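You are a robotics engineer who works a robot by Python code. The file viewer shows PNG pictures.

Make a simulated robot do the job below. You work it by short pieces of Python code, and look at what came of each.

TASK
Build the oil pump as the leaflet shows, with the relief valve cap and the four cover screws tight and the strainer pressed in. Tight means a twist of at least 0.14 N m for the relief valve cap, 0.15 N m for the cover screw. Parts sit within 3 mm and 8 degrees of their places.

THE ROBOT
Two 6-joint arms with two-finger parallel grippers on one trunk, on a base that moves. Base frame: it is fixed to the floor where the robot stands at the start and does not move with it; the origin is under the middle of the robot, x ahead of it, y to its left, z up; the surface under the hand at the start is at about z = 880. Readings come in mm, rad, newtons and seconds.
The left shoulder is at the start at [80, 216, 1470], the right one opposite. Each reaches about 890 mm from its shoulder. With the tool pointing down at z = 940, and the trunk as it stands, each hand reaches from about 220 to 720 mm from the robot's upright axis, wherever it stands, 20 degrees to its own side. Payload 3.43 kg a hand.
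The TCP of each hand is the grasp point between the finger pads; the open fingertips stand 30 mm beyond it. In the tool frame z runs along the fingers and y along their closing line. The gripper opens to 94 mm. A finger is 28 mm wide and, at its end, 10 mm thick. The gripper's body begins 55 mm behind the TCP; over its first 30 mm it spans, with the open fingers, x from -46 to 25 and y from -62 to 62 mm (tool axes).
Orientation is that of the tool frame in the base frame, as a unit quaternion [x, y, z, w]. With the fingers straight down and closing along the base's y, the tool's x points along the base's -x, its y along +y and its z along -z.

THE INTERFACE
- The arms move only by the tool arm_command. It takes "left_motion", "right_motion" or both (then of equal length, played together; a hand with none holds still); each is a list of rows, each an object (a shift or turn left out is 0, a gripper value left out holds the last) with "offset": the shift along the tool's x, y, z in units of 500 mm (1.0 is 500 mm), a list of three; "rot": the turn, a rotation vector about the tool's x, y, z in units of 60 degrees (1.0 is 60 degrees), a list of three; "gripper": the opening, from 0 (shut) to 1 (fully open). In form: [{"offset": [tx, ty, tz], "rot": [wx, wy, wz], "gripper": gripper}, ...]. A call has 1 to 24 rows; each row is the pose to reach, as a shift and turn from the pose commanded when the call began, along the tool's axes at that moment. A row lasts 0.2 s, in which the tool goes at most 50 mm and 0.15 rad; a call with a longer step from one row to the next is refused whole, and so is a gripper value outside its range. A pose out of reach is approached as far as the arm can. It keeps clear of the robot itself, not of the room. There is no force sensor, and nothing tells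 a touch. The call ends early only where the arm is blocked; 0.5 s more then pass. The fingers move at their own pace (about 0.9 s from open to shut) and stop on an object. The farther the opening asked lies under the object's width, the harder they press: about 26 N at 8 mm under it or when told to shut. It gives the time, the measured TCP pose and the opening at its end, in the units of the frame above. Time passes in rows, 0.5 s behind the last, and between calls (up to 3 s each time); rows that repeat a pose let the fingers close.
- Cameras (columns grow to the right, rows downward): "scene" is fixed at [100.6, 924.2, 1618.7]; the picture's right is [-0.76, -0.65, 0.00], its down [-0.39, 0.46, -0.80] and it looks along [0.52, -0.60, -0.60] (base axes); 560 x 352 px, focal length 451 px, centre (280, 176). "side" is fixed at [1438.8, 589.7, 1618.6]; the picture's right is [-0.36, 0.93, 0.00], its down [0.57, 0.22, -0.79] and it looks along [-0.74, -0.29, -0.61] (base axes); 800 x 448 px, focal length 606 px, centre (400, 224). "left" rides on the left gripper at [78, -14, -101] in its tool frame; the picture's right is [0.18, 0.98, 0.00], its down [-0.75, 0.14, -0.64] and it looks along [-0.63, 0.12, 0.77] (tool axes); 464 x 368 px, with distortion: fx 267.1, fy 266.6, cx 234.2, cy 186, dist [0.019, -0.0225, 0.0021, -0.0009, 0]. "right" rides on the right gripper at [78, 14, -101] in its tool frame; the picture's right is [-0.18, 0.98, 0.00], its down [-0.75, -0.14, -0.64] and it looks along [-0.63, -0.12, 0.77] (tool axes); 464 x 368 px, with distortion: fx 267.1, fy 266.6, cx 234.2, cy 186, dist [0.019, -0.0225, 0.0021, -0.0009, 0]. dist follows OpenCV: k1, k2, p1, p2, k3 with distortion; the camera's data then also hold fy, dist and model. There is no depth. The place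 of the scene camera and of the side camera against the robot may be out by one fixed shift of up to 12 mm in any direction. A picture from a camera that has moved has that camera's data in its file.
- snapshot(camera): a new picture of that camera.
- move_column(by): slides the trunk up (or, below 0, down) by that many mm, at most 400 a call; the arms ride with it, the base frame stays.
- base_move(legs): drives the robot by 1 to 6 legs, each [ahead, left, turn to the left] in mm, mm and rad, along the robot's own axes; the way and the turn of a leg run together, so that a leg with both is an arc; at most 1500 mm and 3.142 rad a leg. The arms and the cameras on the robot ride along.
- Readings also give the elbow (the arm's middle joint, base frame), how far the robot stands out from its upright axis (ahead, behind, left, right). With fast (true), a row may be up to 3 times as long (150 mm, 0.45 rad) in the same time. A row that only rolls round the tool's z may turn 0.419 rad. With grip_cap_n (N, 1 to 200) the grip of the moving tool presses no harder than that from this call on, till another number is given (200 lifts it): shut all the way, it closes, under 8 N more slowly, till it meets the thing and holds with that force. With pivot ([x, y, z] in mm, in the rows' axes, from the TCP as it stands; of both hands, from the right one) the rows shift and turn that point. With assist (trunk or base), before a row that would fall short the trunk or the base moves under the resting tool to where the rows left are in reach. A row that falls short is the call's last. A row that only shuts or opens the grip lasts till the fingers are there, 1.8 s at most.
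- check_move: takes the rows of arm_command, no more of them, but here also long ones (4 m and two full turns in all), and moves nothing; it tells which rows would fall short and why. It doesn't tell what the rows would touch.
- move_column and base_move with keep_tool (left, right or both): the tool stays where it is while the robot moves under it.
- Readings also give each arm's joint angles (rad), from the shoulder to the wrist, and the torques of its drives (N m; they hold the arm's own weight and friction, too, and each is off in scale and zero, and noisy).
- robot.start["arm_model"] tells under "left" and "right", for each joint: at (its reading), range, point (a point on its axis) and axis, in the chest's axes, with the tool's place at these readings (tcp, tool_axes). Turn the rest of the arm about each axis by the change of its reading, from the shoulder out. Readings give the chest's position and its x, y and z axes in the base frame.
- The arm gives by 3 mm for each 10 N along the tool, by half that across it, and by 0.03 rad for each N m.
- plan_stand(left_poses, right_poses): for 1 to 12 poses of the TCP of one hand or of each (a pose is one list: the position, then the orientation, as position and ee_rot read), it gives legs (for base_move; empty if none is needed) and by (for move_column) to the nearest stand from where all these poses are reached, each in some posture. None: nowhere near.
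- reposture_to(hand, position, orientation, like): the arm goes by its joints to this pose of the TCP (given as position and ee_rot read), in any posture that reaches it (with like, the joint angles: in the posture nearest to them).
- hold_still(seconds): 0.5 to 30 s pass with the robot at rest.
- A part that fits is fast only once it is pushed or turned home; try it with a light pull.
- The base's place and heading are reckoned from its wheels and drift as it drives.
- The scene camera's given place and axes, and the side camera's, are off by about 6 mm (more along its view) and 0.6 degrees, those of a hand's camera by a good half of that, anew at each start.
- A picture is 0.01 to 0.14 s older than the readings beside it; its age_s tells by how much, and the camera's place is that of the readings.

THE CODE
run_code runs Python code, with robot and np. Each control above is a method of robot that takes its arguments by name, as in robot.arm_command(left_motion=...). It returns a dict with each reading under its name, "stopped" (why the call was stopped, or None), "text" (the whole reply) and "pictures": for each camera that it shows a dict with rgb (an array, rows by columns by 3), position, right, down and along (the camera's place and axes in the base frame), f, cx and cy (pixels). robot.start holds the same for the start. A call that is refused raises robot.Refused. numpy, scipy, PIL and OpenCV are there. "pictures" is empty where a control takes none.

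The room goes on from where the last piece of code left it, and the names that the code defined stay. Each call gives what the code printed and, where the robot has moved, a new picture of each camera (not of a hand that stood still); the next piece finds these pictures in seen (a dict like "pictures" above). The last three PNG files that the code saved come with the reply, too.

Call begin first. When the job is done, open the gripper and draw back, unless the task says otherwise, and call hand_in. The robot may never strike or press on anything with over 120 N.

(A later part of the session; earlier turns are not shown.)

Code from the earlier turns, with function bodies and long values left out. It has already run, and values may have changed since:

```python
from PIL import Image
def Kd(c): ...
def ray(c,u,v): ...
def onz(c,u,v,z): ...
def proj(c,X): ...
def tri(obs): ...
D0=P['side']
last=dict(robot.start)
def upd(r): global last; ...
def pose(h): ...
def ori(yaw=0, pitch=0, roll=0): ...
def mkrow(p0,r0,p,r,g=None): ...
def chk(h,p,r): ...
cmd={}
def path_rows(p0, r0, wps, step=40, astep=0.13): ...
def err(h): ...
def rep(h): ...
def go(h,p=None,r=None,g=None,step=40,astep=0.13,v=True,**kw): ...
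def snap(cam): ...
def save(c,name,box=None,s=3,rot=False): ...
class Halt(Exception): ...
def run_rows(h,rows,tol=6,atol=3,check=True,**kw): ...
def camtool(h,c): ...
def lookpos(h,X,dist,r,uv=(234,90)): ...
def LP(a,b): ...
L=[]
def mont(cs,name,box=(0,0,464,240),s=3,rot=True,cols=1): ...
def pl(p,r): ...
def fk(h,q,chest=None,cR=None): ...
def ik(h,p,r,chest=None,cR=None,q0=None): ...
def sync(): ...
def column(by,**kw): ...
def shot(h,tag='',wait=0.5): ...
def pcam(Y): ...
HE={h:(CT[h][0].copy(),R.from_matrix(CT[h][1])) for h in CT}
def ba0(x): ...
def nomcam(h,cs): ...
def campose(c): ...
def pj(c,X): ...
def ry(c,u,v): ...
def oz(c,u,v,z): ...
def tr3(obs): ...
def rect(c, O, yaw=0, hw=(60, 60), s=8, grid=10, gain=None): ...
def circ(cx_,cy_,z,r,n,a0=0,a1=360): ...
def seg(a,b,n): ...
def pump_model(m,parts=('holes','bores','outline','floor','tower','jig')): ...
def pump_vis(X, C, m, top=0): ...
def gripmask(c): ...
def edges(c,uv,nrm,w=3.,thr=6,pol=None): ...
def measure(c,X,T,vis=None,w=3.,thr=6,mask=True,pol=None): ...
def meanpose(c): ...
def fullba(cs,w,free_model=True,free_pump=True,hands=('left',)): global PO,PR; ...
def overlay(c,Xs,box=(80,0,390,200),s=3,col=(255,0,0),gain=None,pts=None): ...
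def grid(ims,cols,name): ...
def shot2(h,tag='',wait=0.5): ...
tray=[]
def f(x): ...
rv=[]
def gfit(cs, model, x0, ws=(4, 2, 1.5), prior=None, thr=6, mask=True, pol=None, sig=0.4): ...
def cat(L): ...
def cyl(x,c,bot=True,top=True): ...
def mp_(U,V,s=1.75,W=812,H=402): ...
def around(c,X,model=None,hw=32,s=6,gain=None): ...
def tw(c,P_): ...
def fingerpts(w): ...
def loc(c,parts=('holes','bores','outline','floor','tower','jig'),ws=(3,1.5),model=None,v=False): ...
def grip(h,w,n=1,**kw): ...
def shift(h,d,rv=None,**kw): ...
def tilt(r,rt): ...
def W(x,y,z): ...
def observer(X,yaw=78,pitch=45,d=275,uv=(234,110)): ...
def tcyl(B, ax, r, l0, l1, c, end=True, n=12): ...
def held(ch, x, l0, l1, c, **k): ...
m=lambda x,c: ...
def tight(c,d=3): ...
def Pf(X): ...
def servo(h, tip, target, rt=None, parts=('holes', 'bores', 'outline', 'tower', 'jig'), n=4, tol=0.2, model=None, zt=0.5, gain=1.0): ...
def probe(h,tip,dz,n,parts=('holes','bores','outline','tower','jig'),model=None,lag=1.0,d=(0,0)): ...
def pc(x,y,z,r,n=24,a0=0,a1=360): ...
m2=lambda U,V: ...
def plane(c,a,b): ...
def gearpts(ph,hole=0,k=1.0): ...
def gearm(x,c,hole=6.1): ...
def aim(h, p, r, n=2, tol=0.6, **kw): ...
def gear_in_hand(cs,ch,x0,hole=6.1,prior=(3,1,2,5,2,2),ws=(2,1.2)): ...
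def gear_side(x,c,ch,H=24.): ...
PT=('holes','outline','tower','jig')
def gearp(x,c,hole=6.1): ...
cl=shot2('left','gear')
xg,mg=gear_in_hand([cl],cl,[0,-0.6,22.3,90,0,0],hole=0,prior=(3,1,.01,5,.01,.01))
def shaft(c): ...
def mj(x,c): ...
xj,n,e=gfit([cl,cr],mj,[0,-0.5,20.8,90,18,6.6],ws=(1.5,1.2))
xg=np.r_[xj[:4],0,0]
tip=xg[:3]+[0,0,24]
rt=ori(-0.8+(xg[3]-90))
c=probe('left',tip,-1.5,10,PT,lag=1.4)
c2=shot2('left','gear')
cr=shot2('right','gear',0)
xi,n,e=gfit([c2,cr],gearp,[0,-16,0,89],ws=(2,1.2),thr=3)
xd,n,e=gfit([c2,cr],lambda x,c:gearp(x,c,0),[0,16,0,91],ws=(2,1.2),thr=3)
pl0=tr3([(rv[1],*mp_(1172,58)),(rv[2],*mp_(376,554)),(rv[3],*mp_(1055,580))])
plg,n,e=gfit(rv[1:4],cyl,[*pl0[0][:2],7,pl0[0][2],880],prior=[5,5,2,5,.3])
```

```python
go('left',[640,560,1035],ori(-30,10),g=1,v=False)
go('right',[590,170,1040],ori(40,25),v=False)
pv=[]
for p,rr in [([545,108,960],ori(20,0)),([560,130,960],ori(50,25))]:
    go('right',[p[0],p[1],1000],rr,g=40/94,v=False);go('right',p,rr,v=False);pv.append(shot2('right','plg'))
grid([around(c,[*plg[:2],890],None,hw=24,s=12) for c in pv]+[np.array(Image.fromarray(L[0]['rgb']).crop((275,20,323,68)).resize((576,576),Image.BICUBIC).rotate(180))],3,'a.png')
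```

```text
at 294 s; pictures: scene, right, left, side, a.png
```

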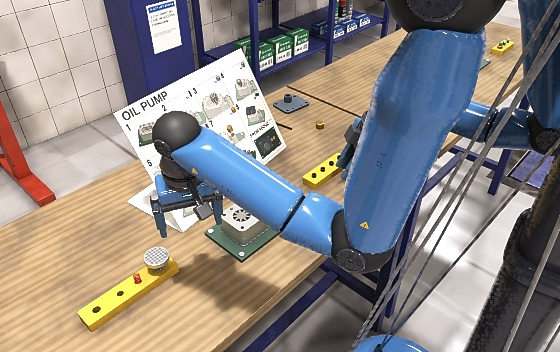

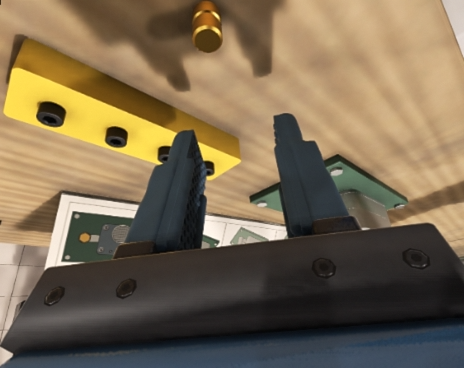

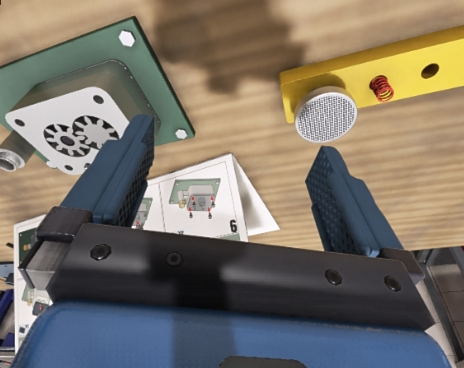

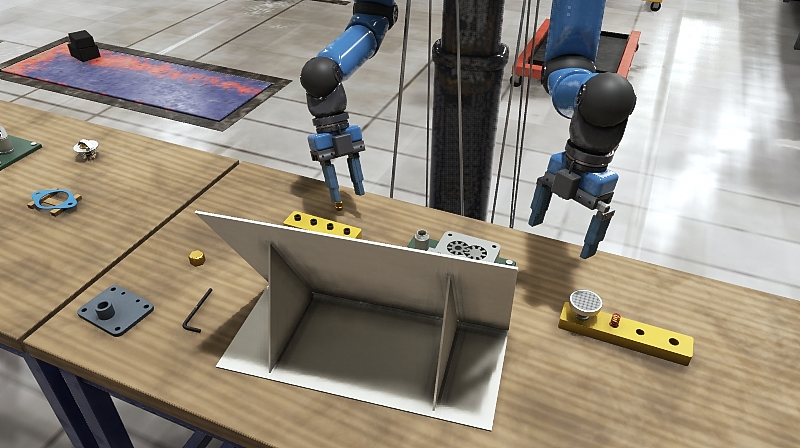

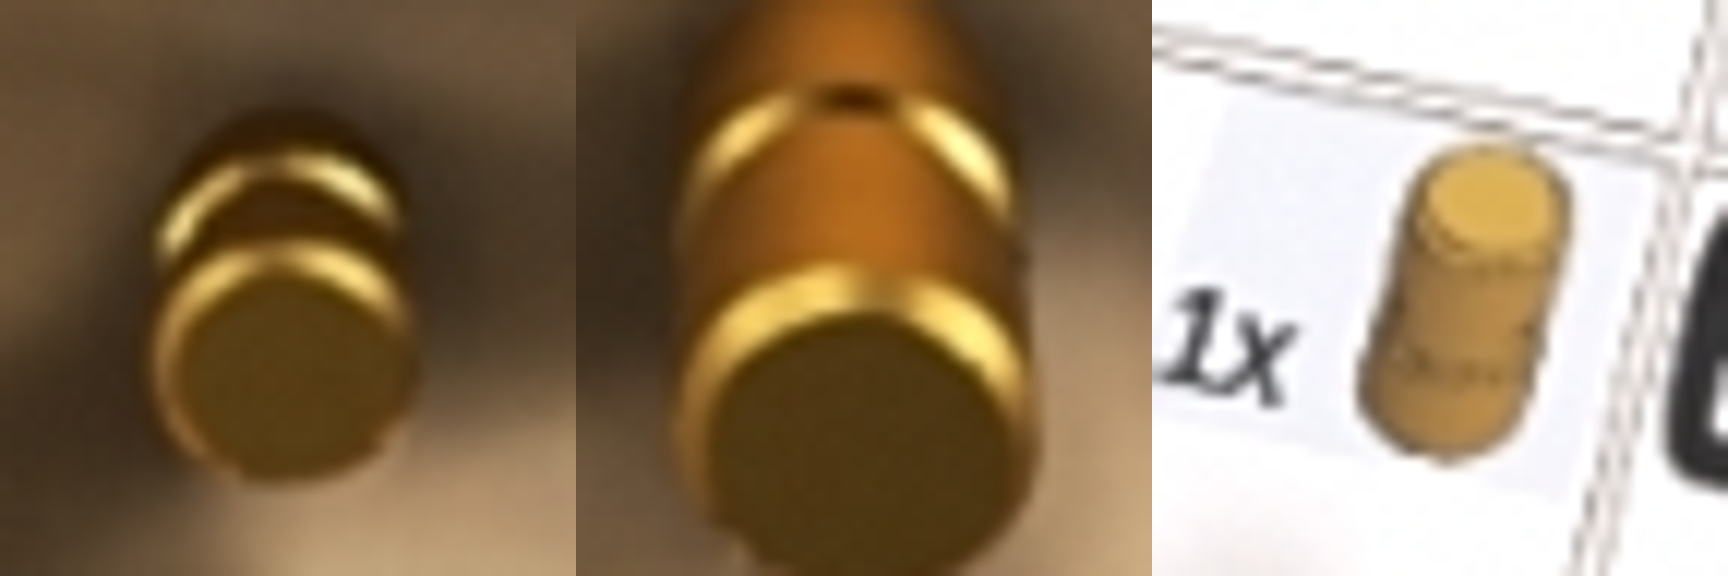

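```python
x,n,e=gfit(rv[1:4]+pv,lambda x,c:circ(x[0],x[1],x[2],x[3],24),[546.3,108,900,6],ws=(2,1.2),mask=False);print(x,n,e);pt=x
x,n,e=gfit(pv,cyl,[*pt[:2],7.2,pt[2]-1,881],prior=[1,1,1,1,1],ws=(1.5,),mask=False);print(x,n,e)
go('right',[546,108,985],ori(20,0),g=30/94,v=False)
go('right',[pt[0],pt[1],942],ori(20,0),step=15)
def see_top(h,pt,r,ws=(2.5,1.2)):
    c=shot2(h,'pick');tight(c)
    x,n,e=gfit([c],lambda x,c:circ(x[0],x[1],pt[2],r,24),pt[:2],ws=ws,thr=4)
    t=c['mr'].inv().apply(np.r_[x,pt[2]]-c['mp']);print('top in tool',t,'world',x,n,round(e,2),'tilt',tilt(c['mr'],cmd[h][1]));return c,t,x
c,t,x=see_top('right',pt,pt[3])
shift('right',cmd['right'][1].apply(t-[0,0,21.5]),step=8,v=False)
c2,t,x2=see_top('right',pt,pt[3])
grid([around(k,pt[:3],circ(*xx,pt[2],pt[3],24)[0],hw=40,s=8,gain=.7) for k,xx in((c,x),(c2,x2))],2,'a.png')
```

```text
[546.14 107.48 900.63   6.05] 117 0.310253927657826
[545.88 107.23   6.84 899.64 881.27] 68 0.18303577963817078
right at [546.1 108.5 941.2] err [-0.04  1.02 -0.8 ] aerr [-0.09 -0.13  0.04] w 29.7 q [-0.14, -0.351, 0.0, 2.023, -0.002, -1.67, -0.103] t 296.4
top in tool [ 2.48 -0.39 39.64] world [544.31 107.48] 5 0.19 tilt [-0.06 -0.18  0.06]
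top in tool [ 0.29 -0.04 22.42] world [544.77 107.72] 5 0.11 tilt [-0.07 -0.21  0.06]
at 298 s; pictures: scene, right, side, a.png
```

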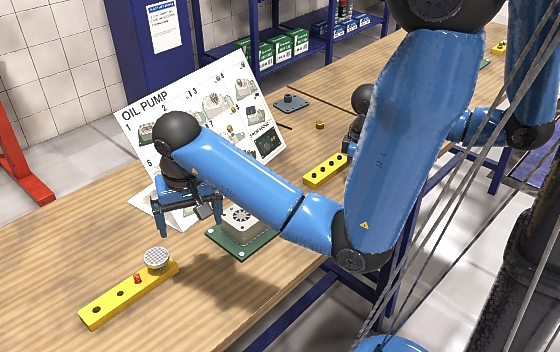

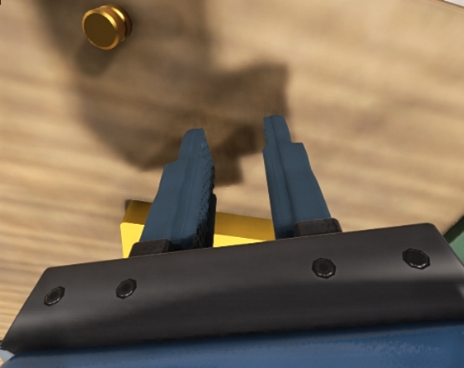

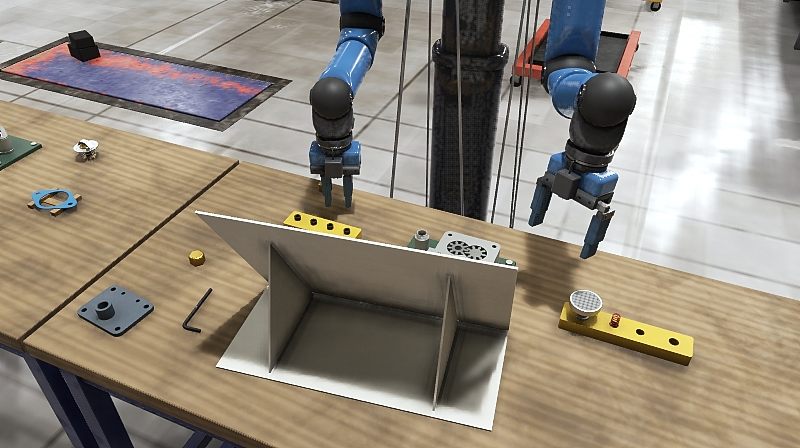

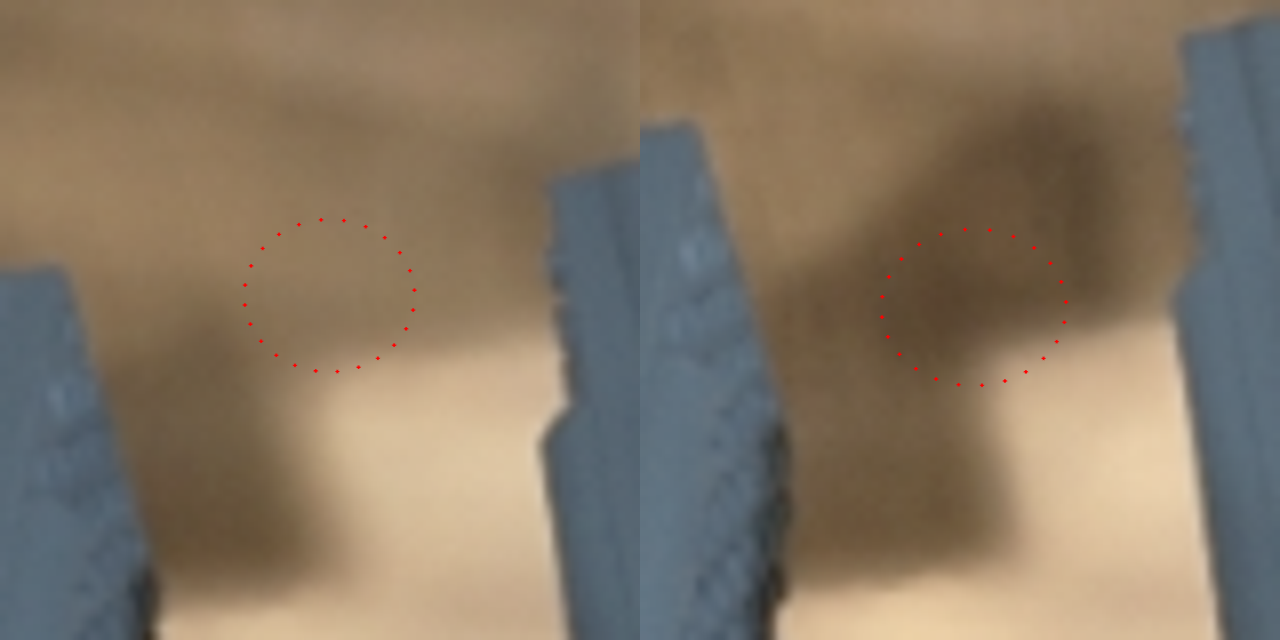

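```python
print('now',oz(c2,103,28,900.6),'earlier',pt)
sd=snap('side')
grid([overlay(c,pt[None,:3],(0,0,464,260),1.7),overlay(c2,pt[None,:3],(0,0,464,260),1.7),overlay(pv[0],pt[None,:3],(0,0,464,260),1.7),overlay(pv[1],pt[None,:3],(0,0,464,260),1.7)],2,'a.png')
grid([overlay(k,None,(290,160,390,240),8) for k in (D0,sd)],2,'b.png')
for k in pv+[c,c2]: print(k['q'],k['tp'],k['cp'],k['age_s'])
print(last['text'])
```

```text
now [497.6   46.86 900.6 ] earlier [546.14 107.48 900.63   6.05]
[-0.141, -0.349, 0.0, 2.077, 0.0, -1.724, -0.099] [545.7 109.4 959.1] [545. 108. 960.] 0.043
[0.03, -0.489, 0.0, 2.107, 0.311, -1.312, -0.826] [560.6 132.2 959.1] [560. 130. 960.] 0.037
[-0.14, -0.351, 0.0, 2.023, -0.002, -1.669, -0.103] [546.3 108.6 941.1] [546.14 107.48 942.  ] 0.036
[-0.133, -0.353, 0.0, 1.97, -0.002, -1.613, -0.11] [545.1 108.3 923.2] [543.95 106.27 923.86] 0.026
taken
at 298 s; pictures: a.png, b.png
```

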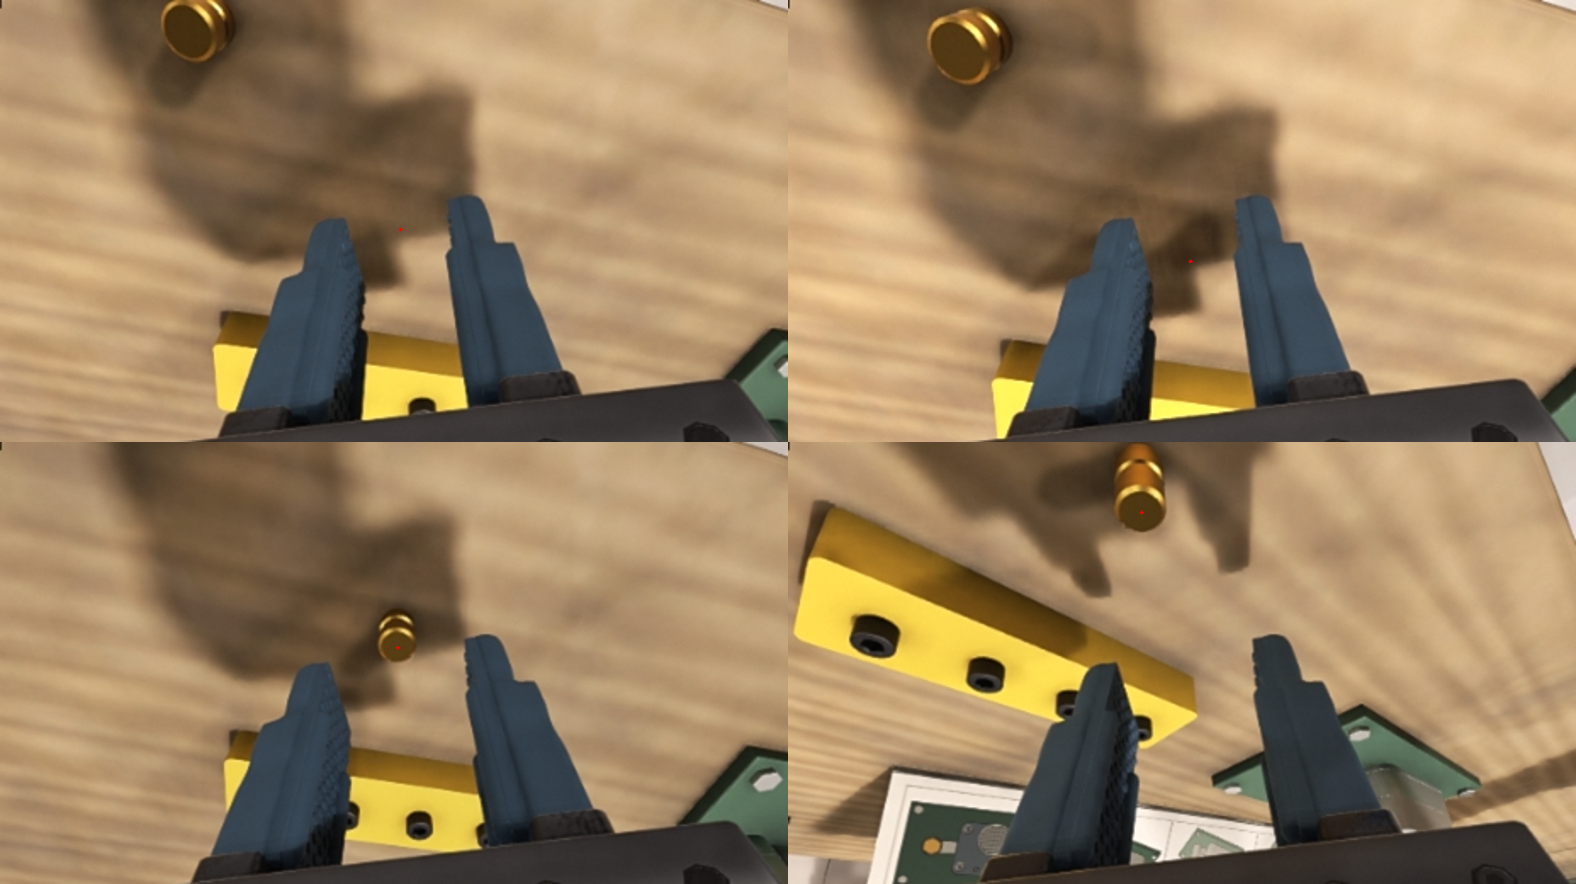

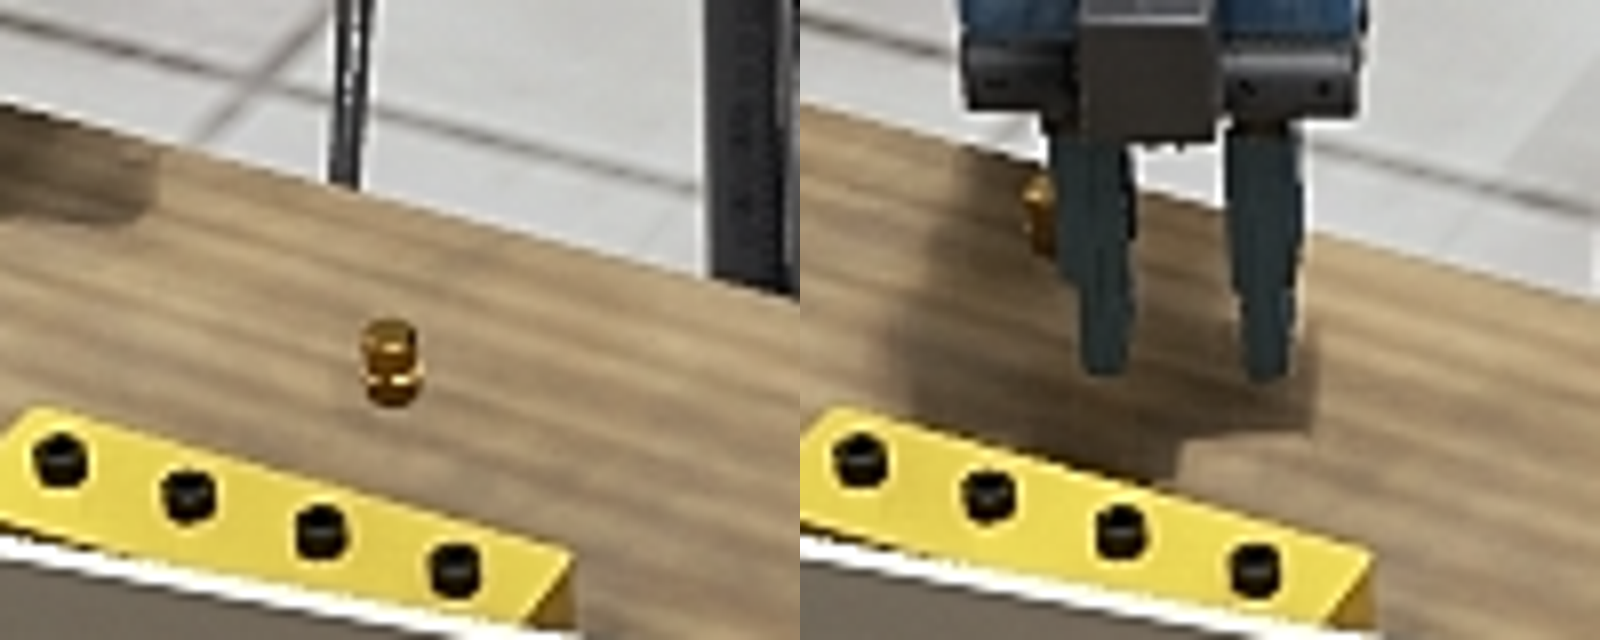

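```python
shift('right',[0,0,40],step=15,v=False)
pt[:2]=oz(c2,103,28,900.6)[:2]
print(chk('right',[pt[0],pt[1],960],ori(0)),chk('right',[pt[0],pt[1],922],ori(0)))
go('right',[pt[0]+12,pt[1],970],ori(0),step=20)
c=shot2('right','plg')
Image.fromarray(overlay(c,circ(*pt[:3],pt[3],24)[0],(0,0,464,260),3)).save('a.png')
```

```text
every row is in reach every row is in reach
right at [509.8  48.6 968.7] err [ 0.2   1.74 -1.3 ] aerr [-0.11 -0.34 -0.23] w 29.7 q [0.129, -0.475, 0.0, 2.19, -0.002, -1.71, -0.019] t 300.7
at 301 s; pictures: scene, right, side, a.png
```

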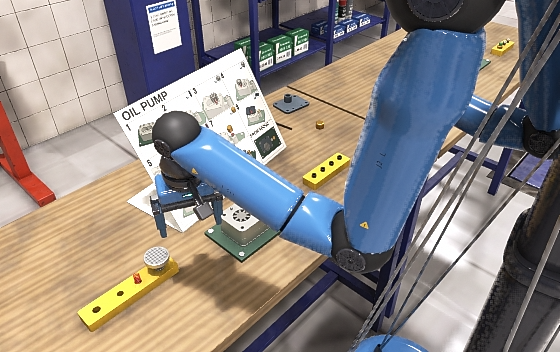

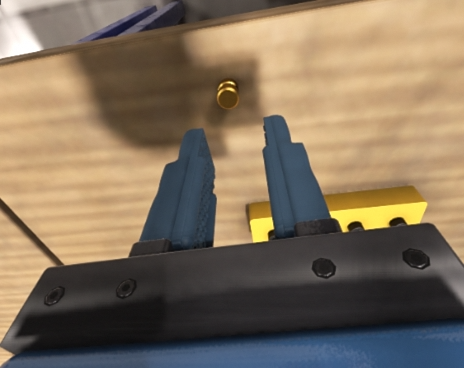

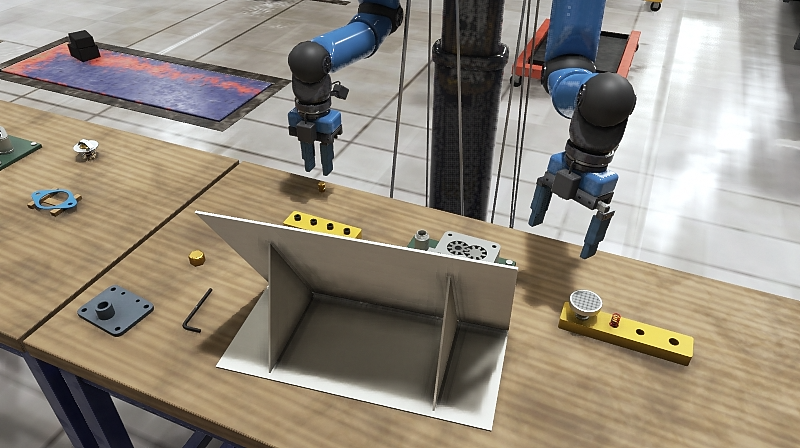

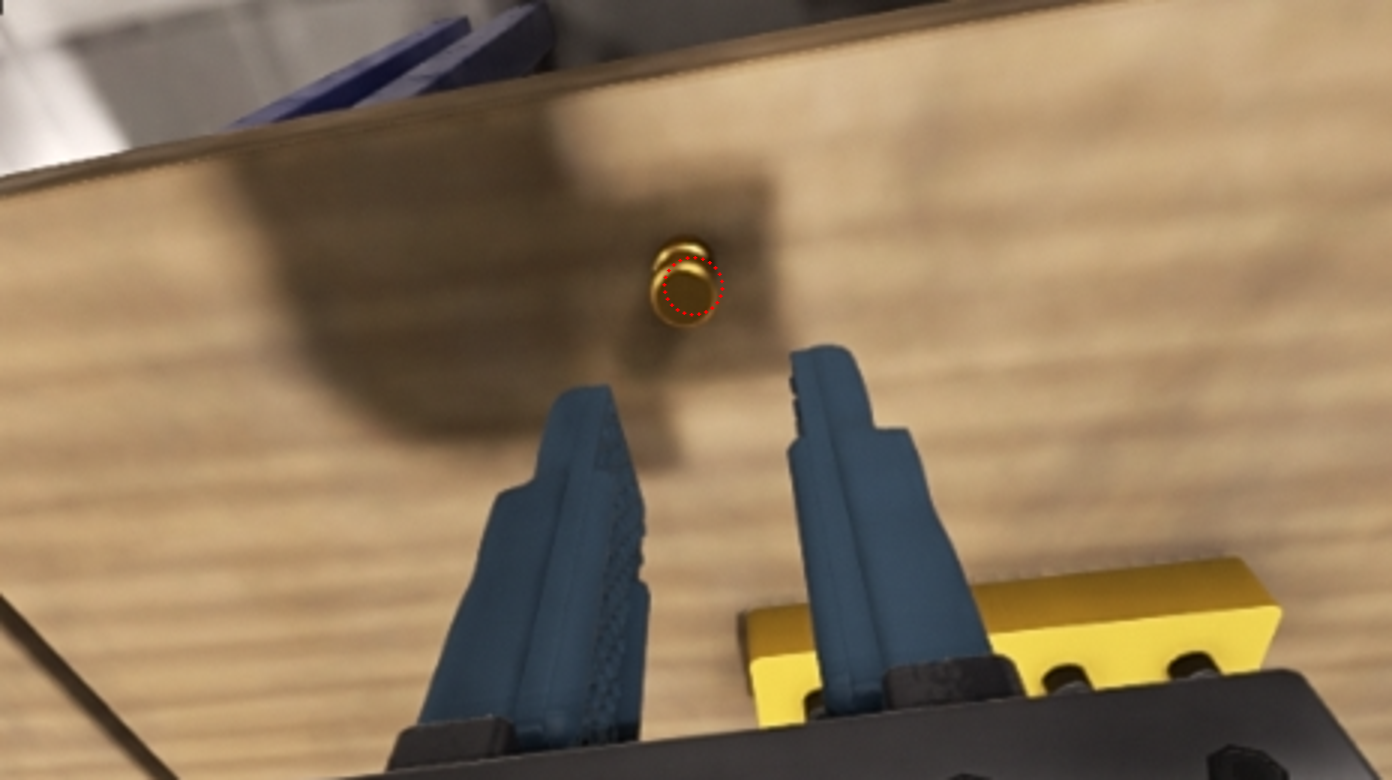

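```python
pt[:2]=oz(c,685/3-.33,295/3-.33,900.6)[:2];print(pt)
def see_top(h,pt,r,ws=(2.5,1.2),nmin=14):
    c=shot2(h,'pick');tight(c)
    x,n,e=gfit([c],lambda x,c:circ(x[0],x[1],pt[2],r,24),pt[:2],ws=ws,thr=4)
    t=c['mr'].inv().apply(np.r_[x,pt[2]]-c['mp']);print('top in tool',t,'world',x,n,round(e,2),'tilt',tilt(c['mr'],cmd[h][1]))
    if n<nmin: raise Halt('part not seen')
    return c,t,x
go('right',[pt[0],pt[1]-1,944],ori(0),step=12)
c,t,x=see_top('right',pt,pt[3])
shift('right',cmd['right'][1].apply(t-[0,0,21.5]),step=8,v=False)
c2,t,x2=see_top('right',pt,pt[3])
grid([around(k,pt[:3],circ(*xx,pt[2],pt[3],24)[0],hw=40,s=8,gain=.7) for k,xx in((c,x),(c2,x2))],2,'a.png')
```

```text
[499.11  44.85 900.63   6.05]
right at [499.7  45.1 943.3] err [ 0.59  1.25 -0.7 ] aerr [ 0.   -0.34 -0.11] w 29.7 q [0.155, -0.504, 0.0, 2.128, 0.0, -1.62, -0.044] t 302.1
top in tool [ 0.06 -0.57 43.33] world [499.23  44.24] 24 0.22 tilt [-0.04 -0.28 -0.09]
top in tool [ 0.27 -0.42 19.7 ] world [500.2   45.06] 24 0.2 tilt [-0.01 -0.24 -0.13]
at 304 s; pictures: scene, right, side, a.png
```

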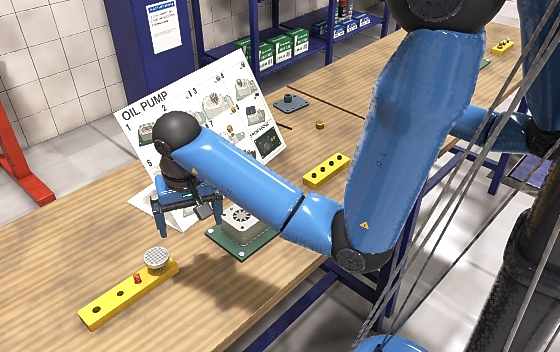

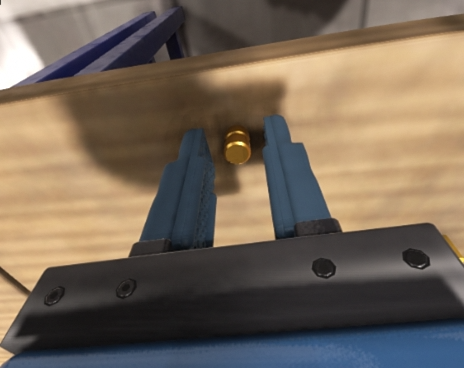

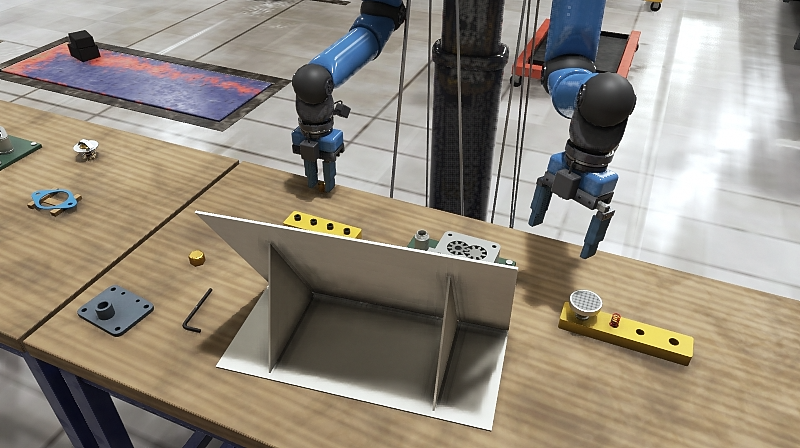

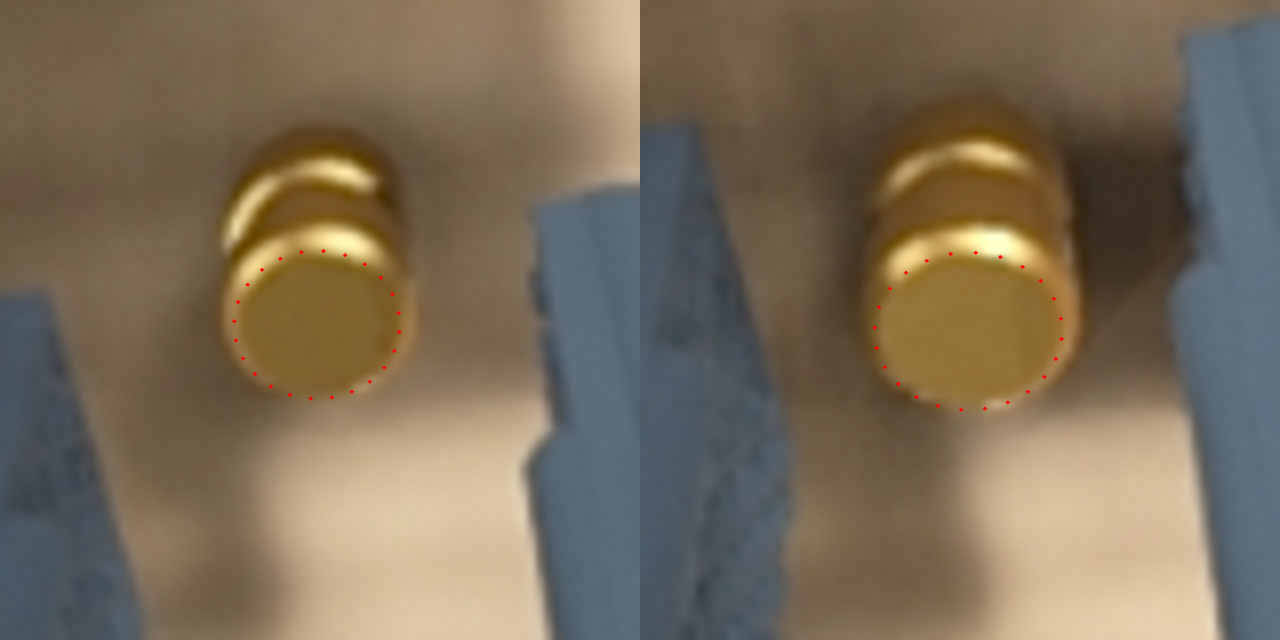

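```python
print(grip('right',18));print(grip('right',3))
shift('right',[0,0,30],step=10,v=False);c=shot2('right','plg');print(c['w'])
go('right',[560,120,1020],ori(0),v=False)
go('right',W(0,-84,68),ori(-2.1))
def observerL(X,yaw=-85,pitch=45,d=270,uv=(234,110)):
    rr=ori(yaw,pitch);return lookpos('left',X,d,rr,uv),rr
p,rr=observerL(W(0,-84,25));print(p,chk('left',p,rr))
go('left',[620,520,1070],ori(-60,35),v=False);go('left',p,rr)
cr=shot2('right','plg');cl=shot2('left','plg',0);loc(cl,PT,v=True);loc(cr,PT,v=True)
tight(cl);tight(cr)
def mpl(x,c):
    if c is cr:
        X,T=circ(x[0],x[1],x[2]-20,6.0,24);return tw(cr,X),cr['fr'].apply(T)
    return tcyl(tw(cr,x[:3]),np.array([0,0,1.]),x[3],2,9,c)
xq,n,e=gfit([cl,cr],mpl,[0.2,0,40.5,6.9],ws=(2,1.2),prior=[2,.5,2,.3]);print(xq,n,e)
grid([around(k,tw(cr,[0,0,38]),mpl(xq,k)[0],hw=36,s=10,gain=.7) for k in (cl,cr)],2,'a.png')
```

```text
17.8
12.8
12.8
right at [ 641.6  322.1 1005.9] err [-0.23  1.07 -0.41] aerr [ 0.11 -0.    0.04] w 12.8 q [-0.592, 0.183, 0.0, 1.682, 0.002, -1.861, 0.738] t 310.0
[ 628.05  437.25 1046.16] every row is in reach
left at [ 627.4  437.7 1048. ] err [-0.65  0.45  1.84] aerr [-0.07 -0.06 -0.07] w 94.1 q [0.182, 0.003, 0.0, 1.847, 0.824, -1.908, -1.513] t 312.9
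loc n 138 d [ 0.08  0.23  0.48  0.05 -0.16 -0.11] sd [0.13 0.17 0.13] med 0.3
loc n 156 d [ 0.2  -0.05  0.46  0.12 -0.17 -0.11] sd [0.09 0.07 0.12] med 0.28
[ 0.6  -0.05 40.23  6.78] 45 0.15544322115817033
at 313 s; pictures: scene, right, left, side, a.png
```

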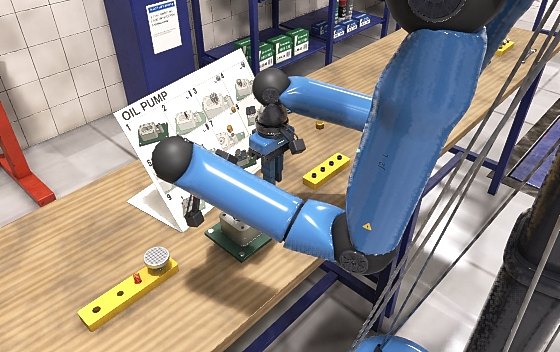

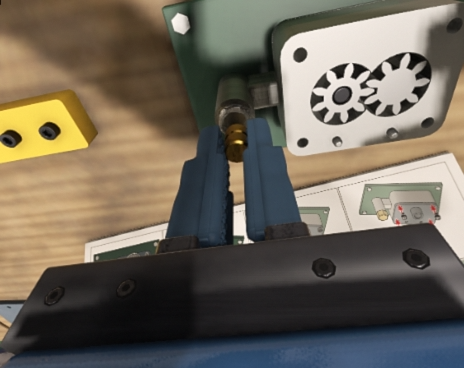

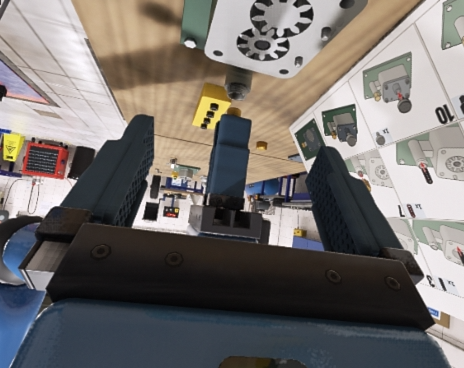

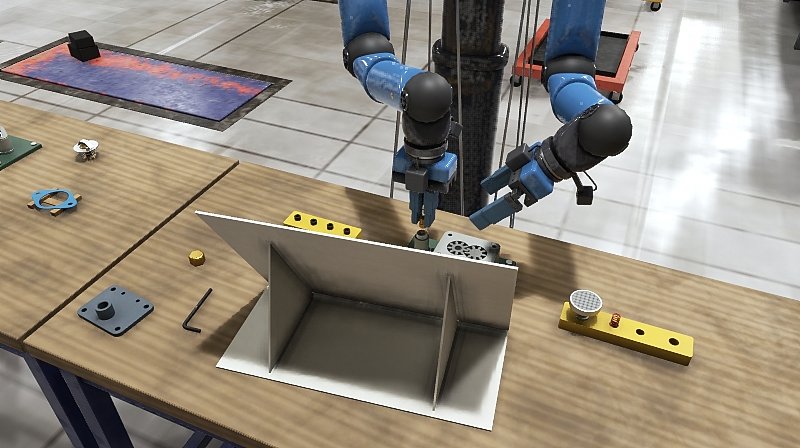

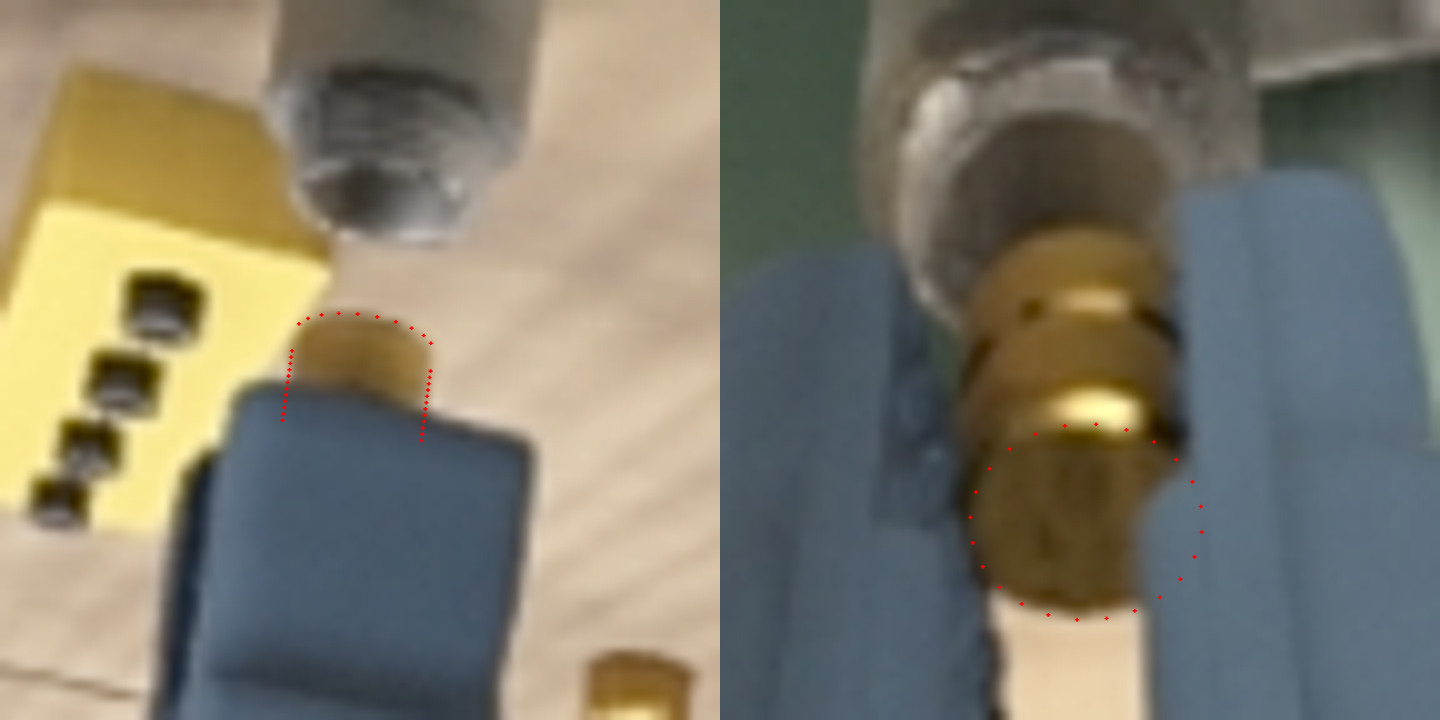

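```python
tip=xq[:3].copy()
c=servo('right',tip,[0,-84,14],ori(-2.1),PT,n=5,zt=0.8,gain=0.75,tol=0.3)
c=probe('right',tip,-2.4,4,PT,lag=1.4)
cl=shot2('left','plg',0)
ims=[around(k,W(0,-84,12),None,hw=36,s=7,gain=.7) for k in (cl,c)]
grid(ims,2,'a.png')
```

```text
tip [ -0.54 -82.57  26.59] tilt [ 0.24 -0.05 -0.  ]
 tip [ -0.29 -83.9   17.56] tilt [-0.19 -0.34  0.  ]
 tip [ -0.21 -83.83  14.19] tilt [-0.14  0.25  0.05]
 tip [  0.13 -83.73  12.36] lag 0.57 tilt [-0.17 -0.11  0.02] w 12.8 tq [-0.7, 11.59, -0.38, 5.22, 0.02, -0.14, -0.2]
 tip [  0.28 -83.66   9.91] lag 0.52 tilt [-0.1  -0.12  0.01] w 12.8 tq [-0.63, 11.64, -0.34, 5.81, 0.05, -0.05, -0.11]
 tip [  0.19 -83.9    7.71] lag 0.72 tilt [-0.09 -0.13  0.02] w 12.8 tq [-0.65, 11.74, -0.44, 5.57, 0.06, -0.07, -0.14]
 tip [  0.33 -84.15   5.15] lag 0.56 tilt [-0.11 -0.12  0.01] w 12.8 tq [-0.09, 11.28, -0.12, 5.07, -0.23, 0.02, -0.14]
at 320 s; pictures: scene, right, side, a.png
```

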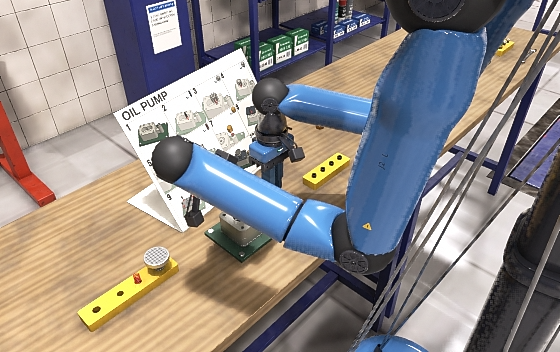

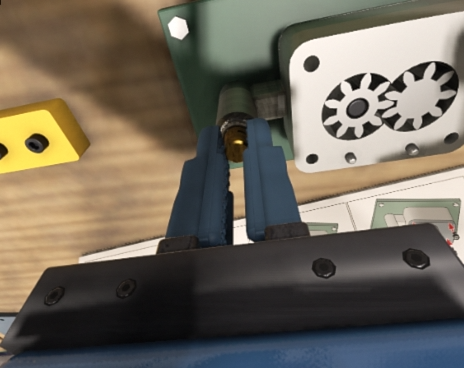

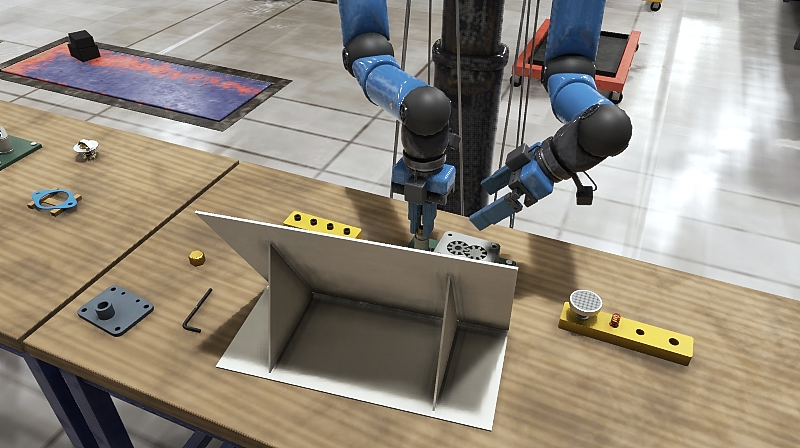

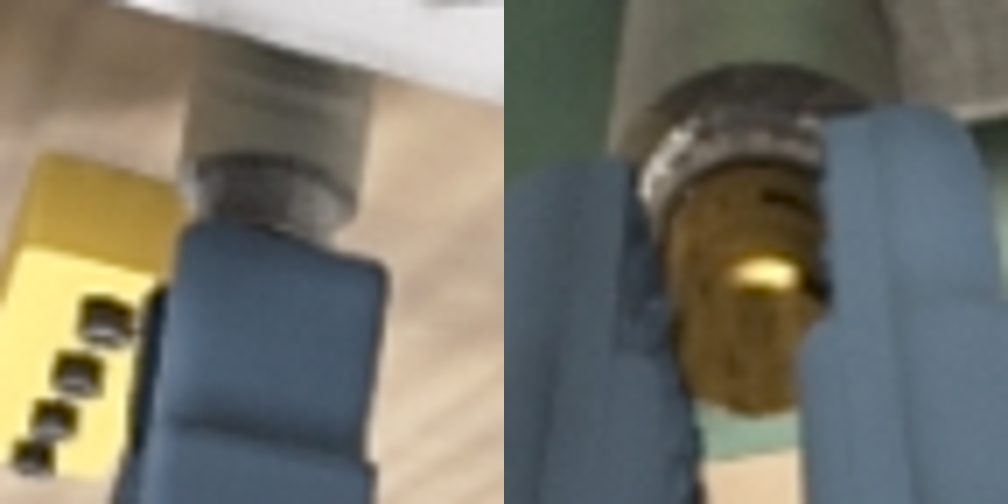

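```python
shift('right',[0,0,-2],v=False)
print(grip('right',17));print(grip('right',26))
shift('right',[0,0,25],step=10,v=False)
go('left',[640,560,1050],ori(-30,15),v=False)
rr=ori(-2.1,-12);p=W(0,-84,165)-rr.apply(HE['right'][0]);print(p,chk('right',p,rr))
go('right',p,rr,g=60/94)
c=shot2('right','bore');loc(c,PT,v=True)
grid([around(c,W(0,-84,12),None,hw=26,s=12,gain=.5),around(c,W(0,-84,12),np.vstack([pc(0,-84,z,6,30)[0] for z in(-10,-30)]),hw=26,s=12,gain=.5)],2,'a.png')
```

```text
16.9
25.6
[694.71 306.43 993.15] every row is in reach
right at [695.3 307.  993.7] err [0.59 0.57 0.55] aerr [ 0.12 -0.3   0.01] w 59.7 q [-0.44, 0.367, 0.0, 1.37, 0.122, -1.902, 0.614] t 326.7
loc n 117 d [-0.91  0.73 -0.04  0.03  0.1   0.09] sd [0.06 0.07 0.15] med 0.28
at 327 s; pictures: scene, right, left, side, a.png
```

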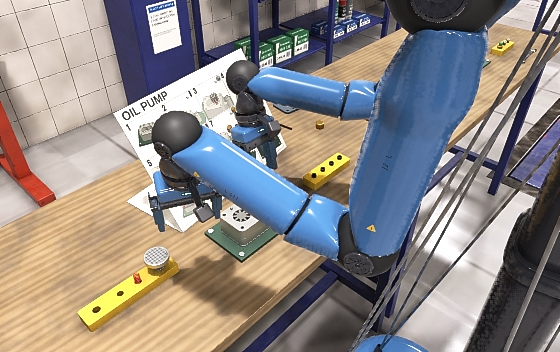

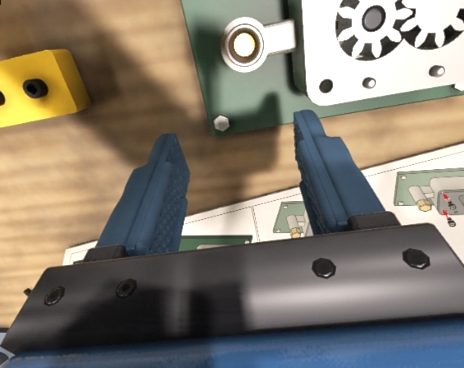

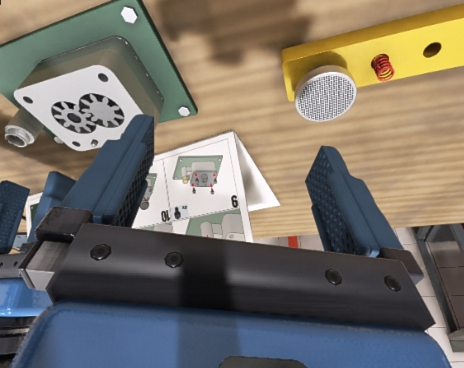

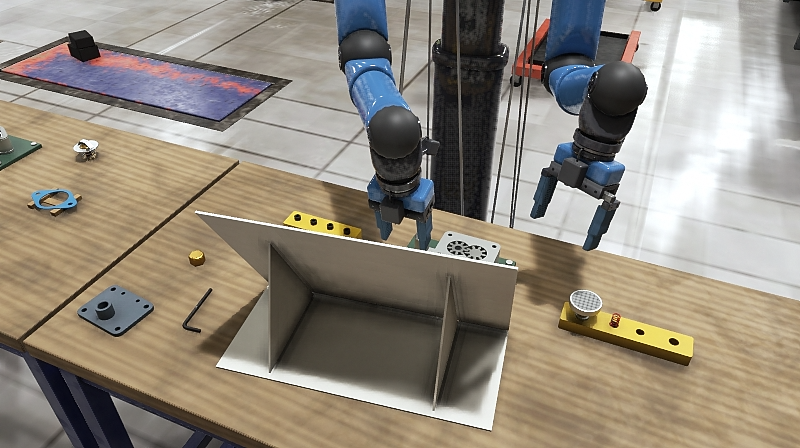

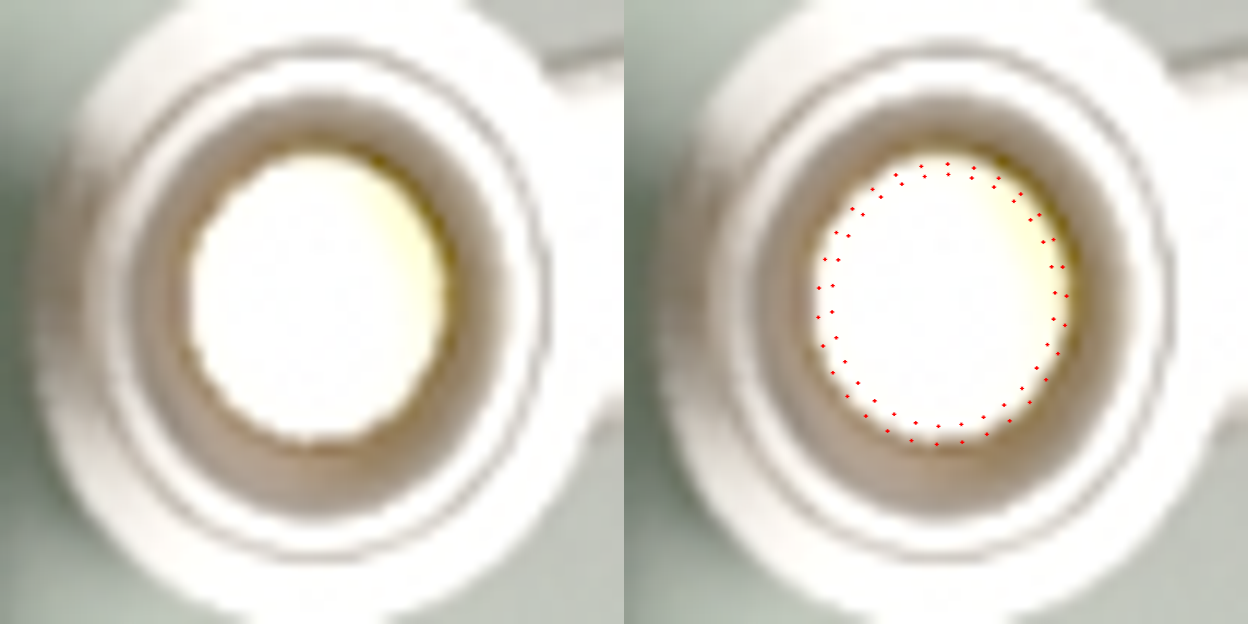

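```python
cb=c
shift('right',[-28,0,0],v=False);c=shot2('right','bore');loc(c,PT,v=True)
grid([around(c,W(0,-84,12),None,hw=26,s=12,gain=.6),around(c,W(0,-84,12),np.vstack([pc(0,-84,z,6.2,30)[0] for z in(-24,)]),hw=26,s=12,gain=.6)],2,'a.png')
go('right',[640,180,1040],ori(40,20),v=False)
go('left',[700,665,1000],ori(0),g=28/94,v=False);s1=shot2('left','spr')
go('left',[696,665,960],ori(0),v=False,step=15);s2=shot2('left','spr')
sp,n,e=gfit(tray[1:]+[s1,s2],lambda x,c:circ(x[0],x[1],x[2],x[3],20),[695.5,665.6,918,6.4],ws=(1.5,1));print(sp,n,e)
grid([around(k,sp[:3],circ(*sp,20)[0],hw=30,s=8) for k in (tray[4],s1,s2)],3,'b.png')
```

```text
loc n 101 d [ 0.04  0.51 -0.87  0.03  0.12  0.19] sd [0.08 0.06 0.12] med 0.24
[695.89 665.69 917.65   6.47] 131 0.42235119443721403
at 334 s; pictures: scene, right, left, side, a.png, b.png
```

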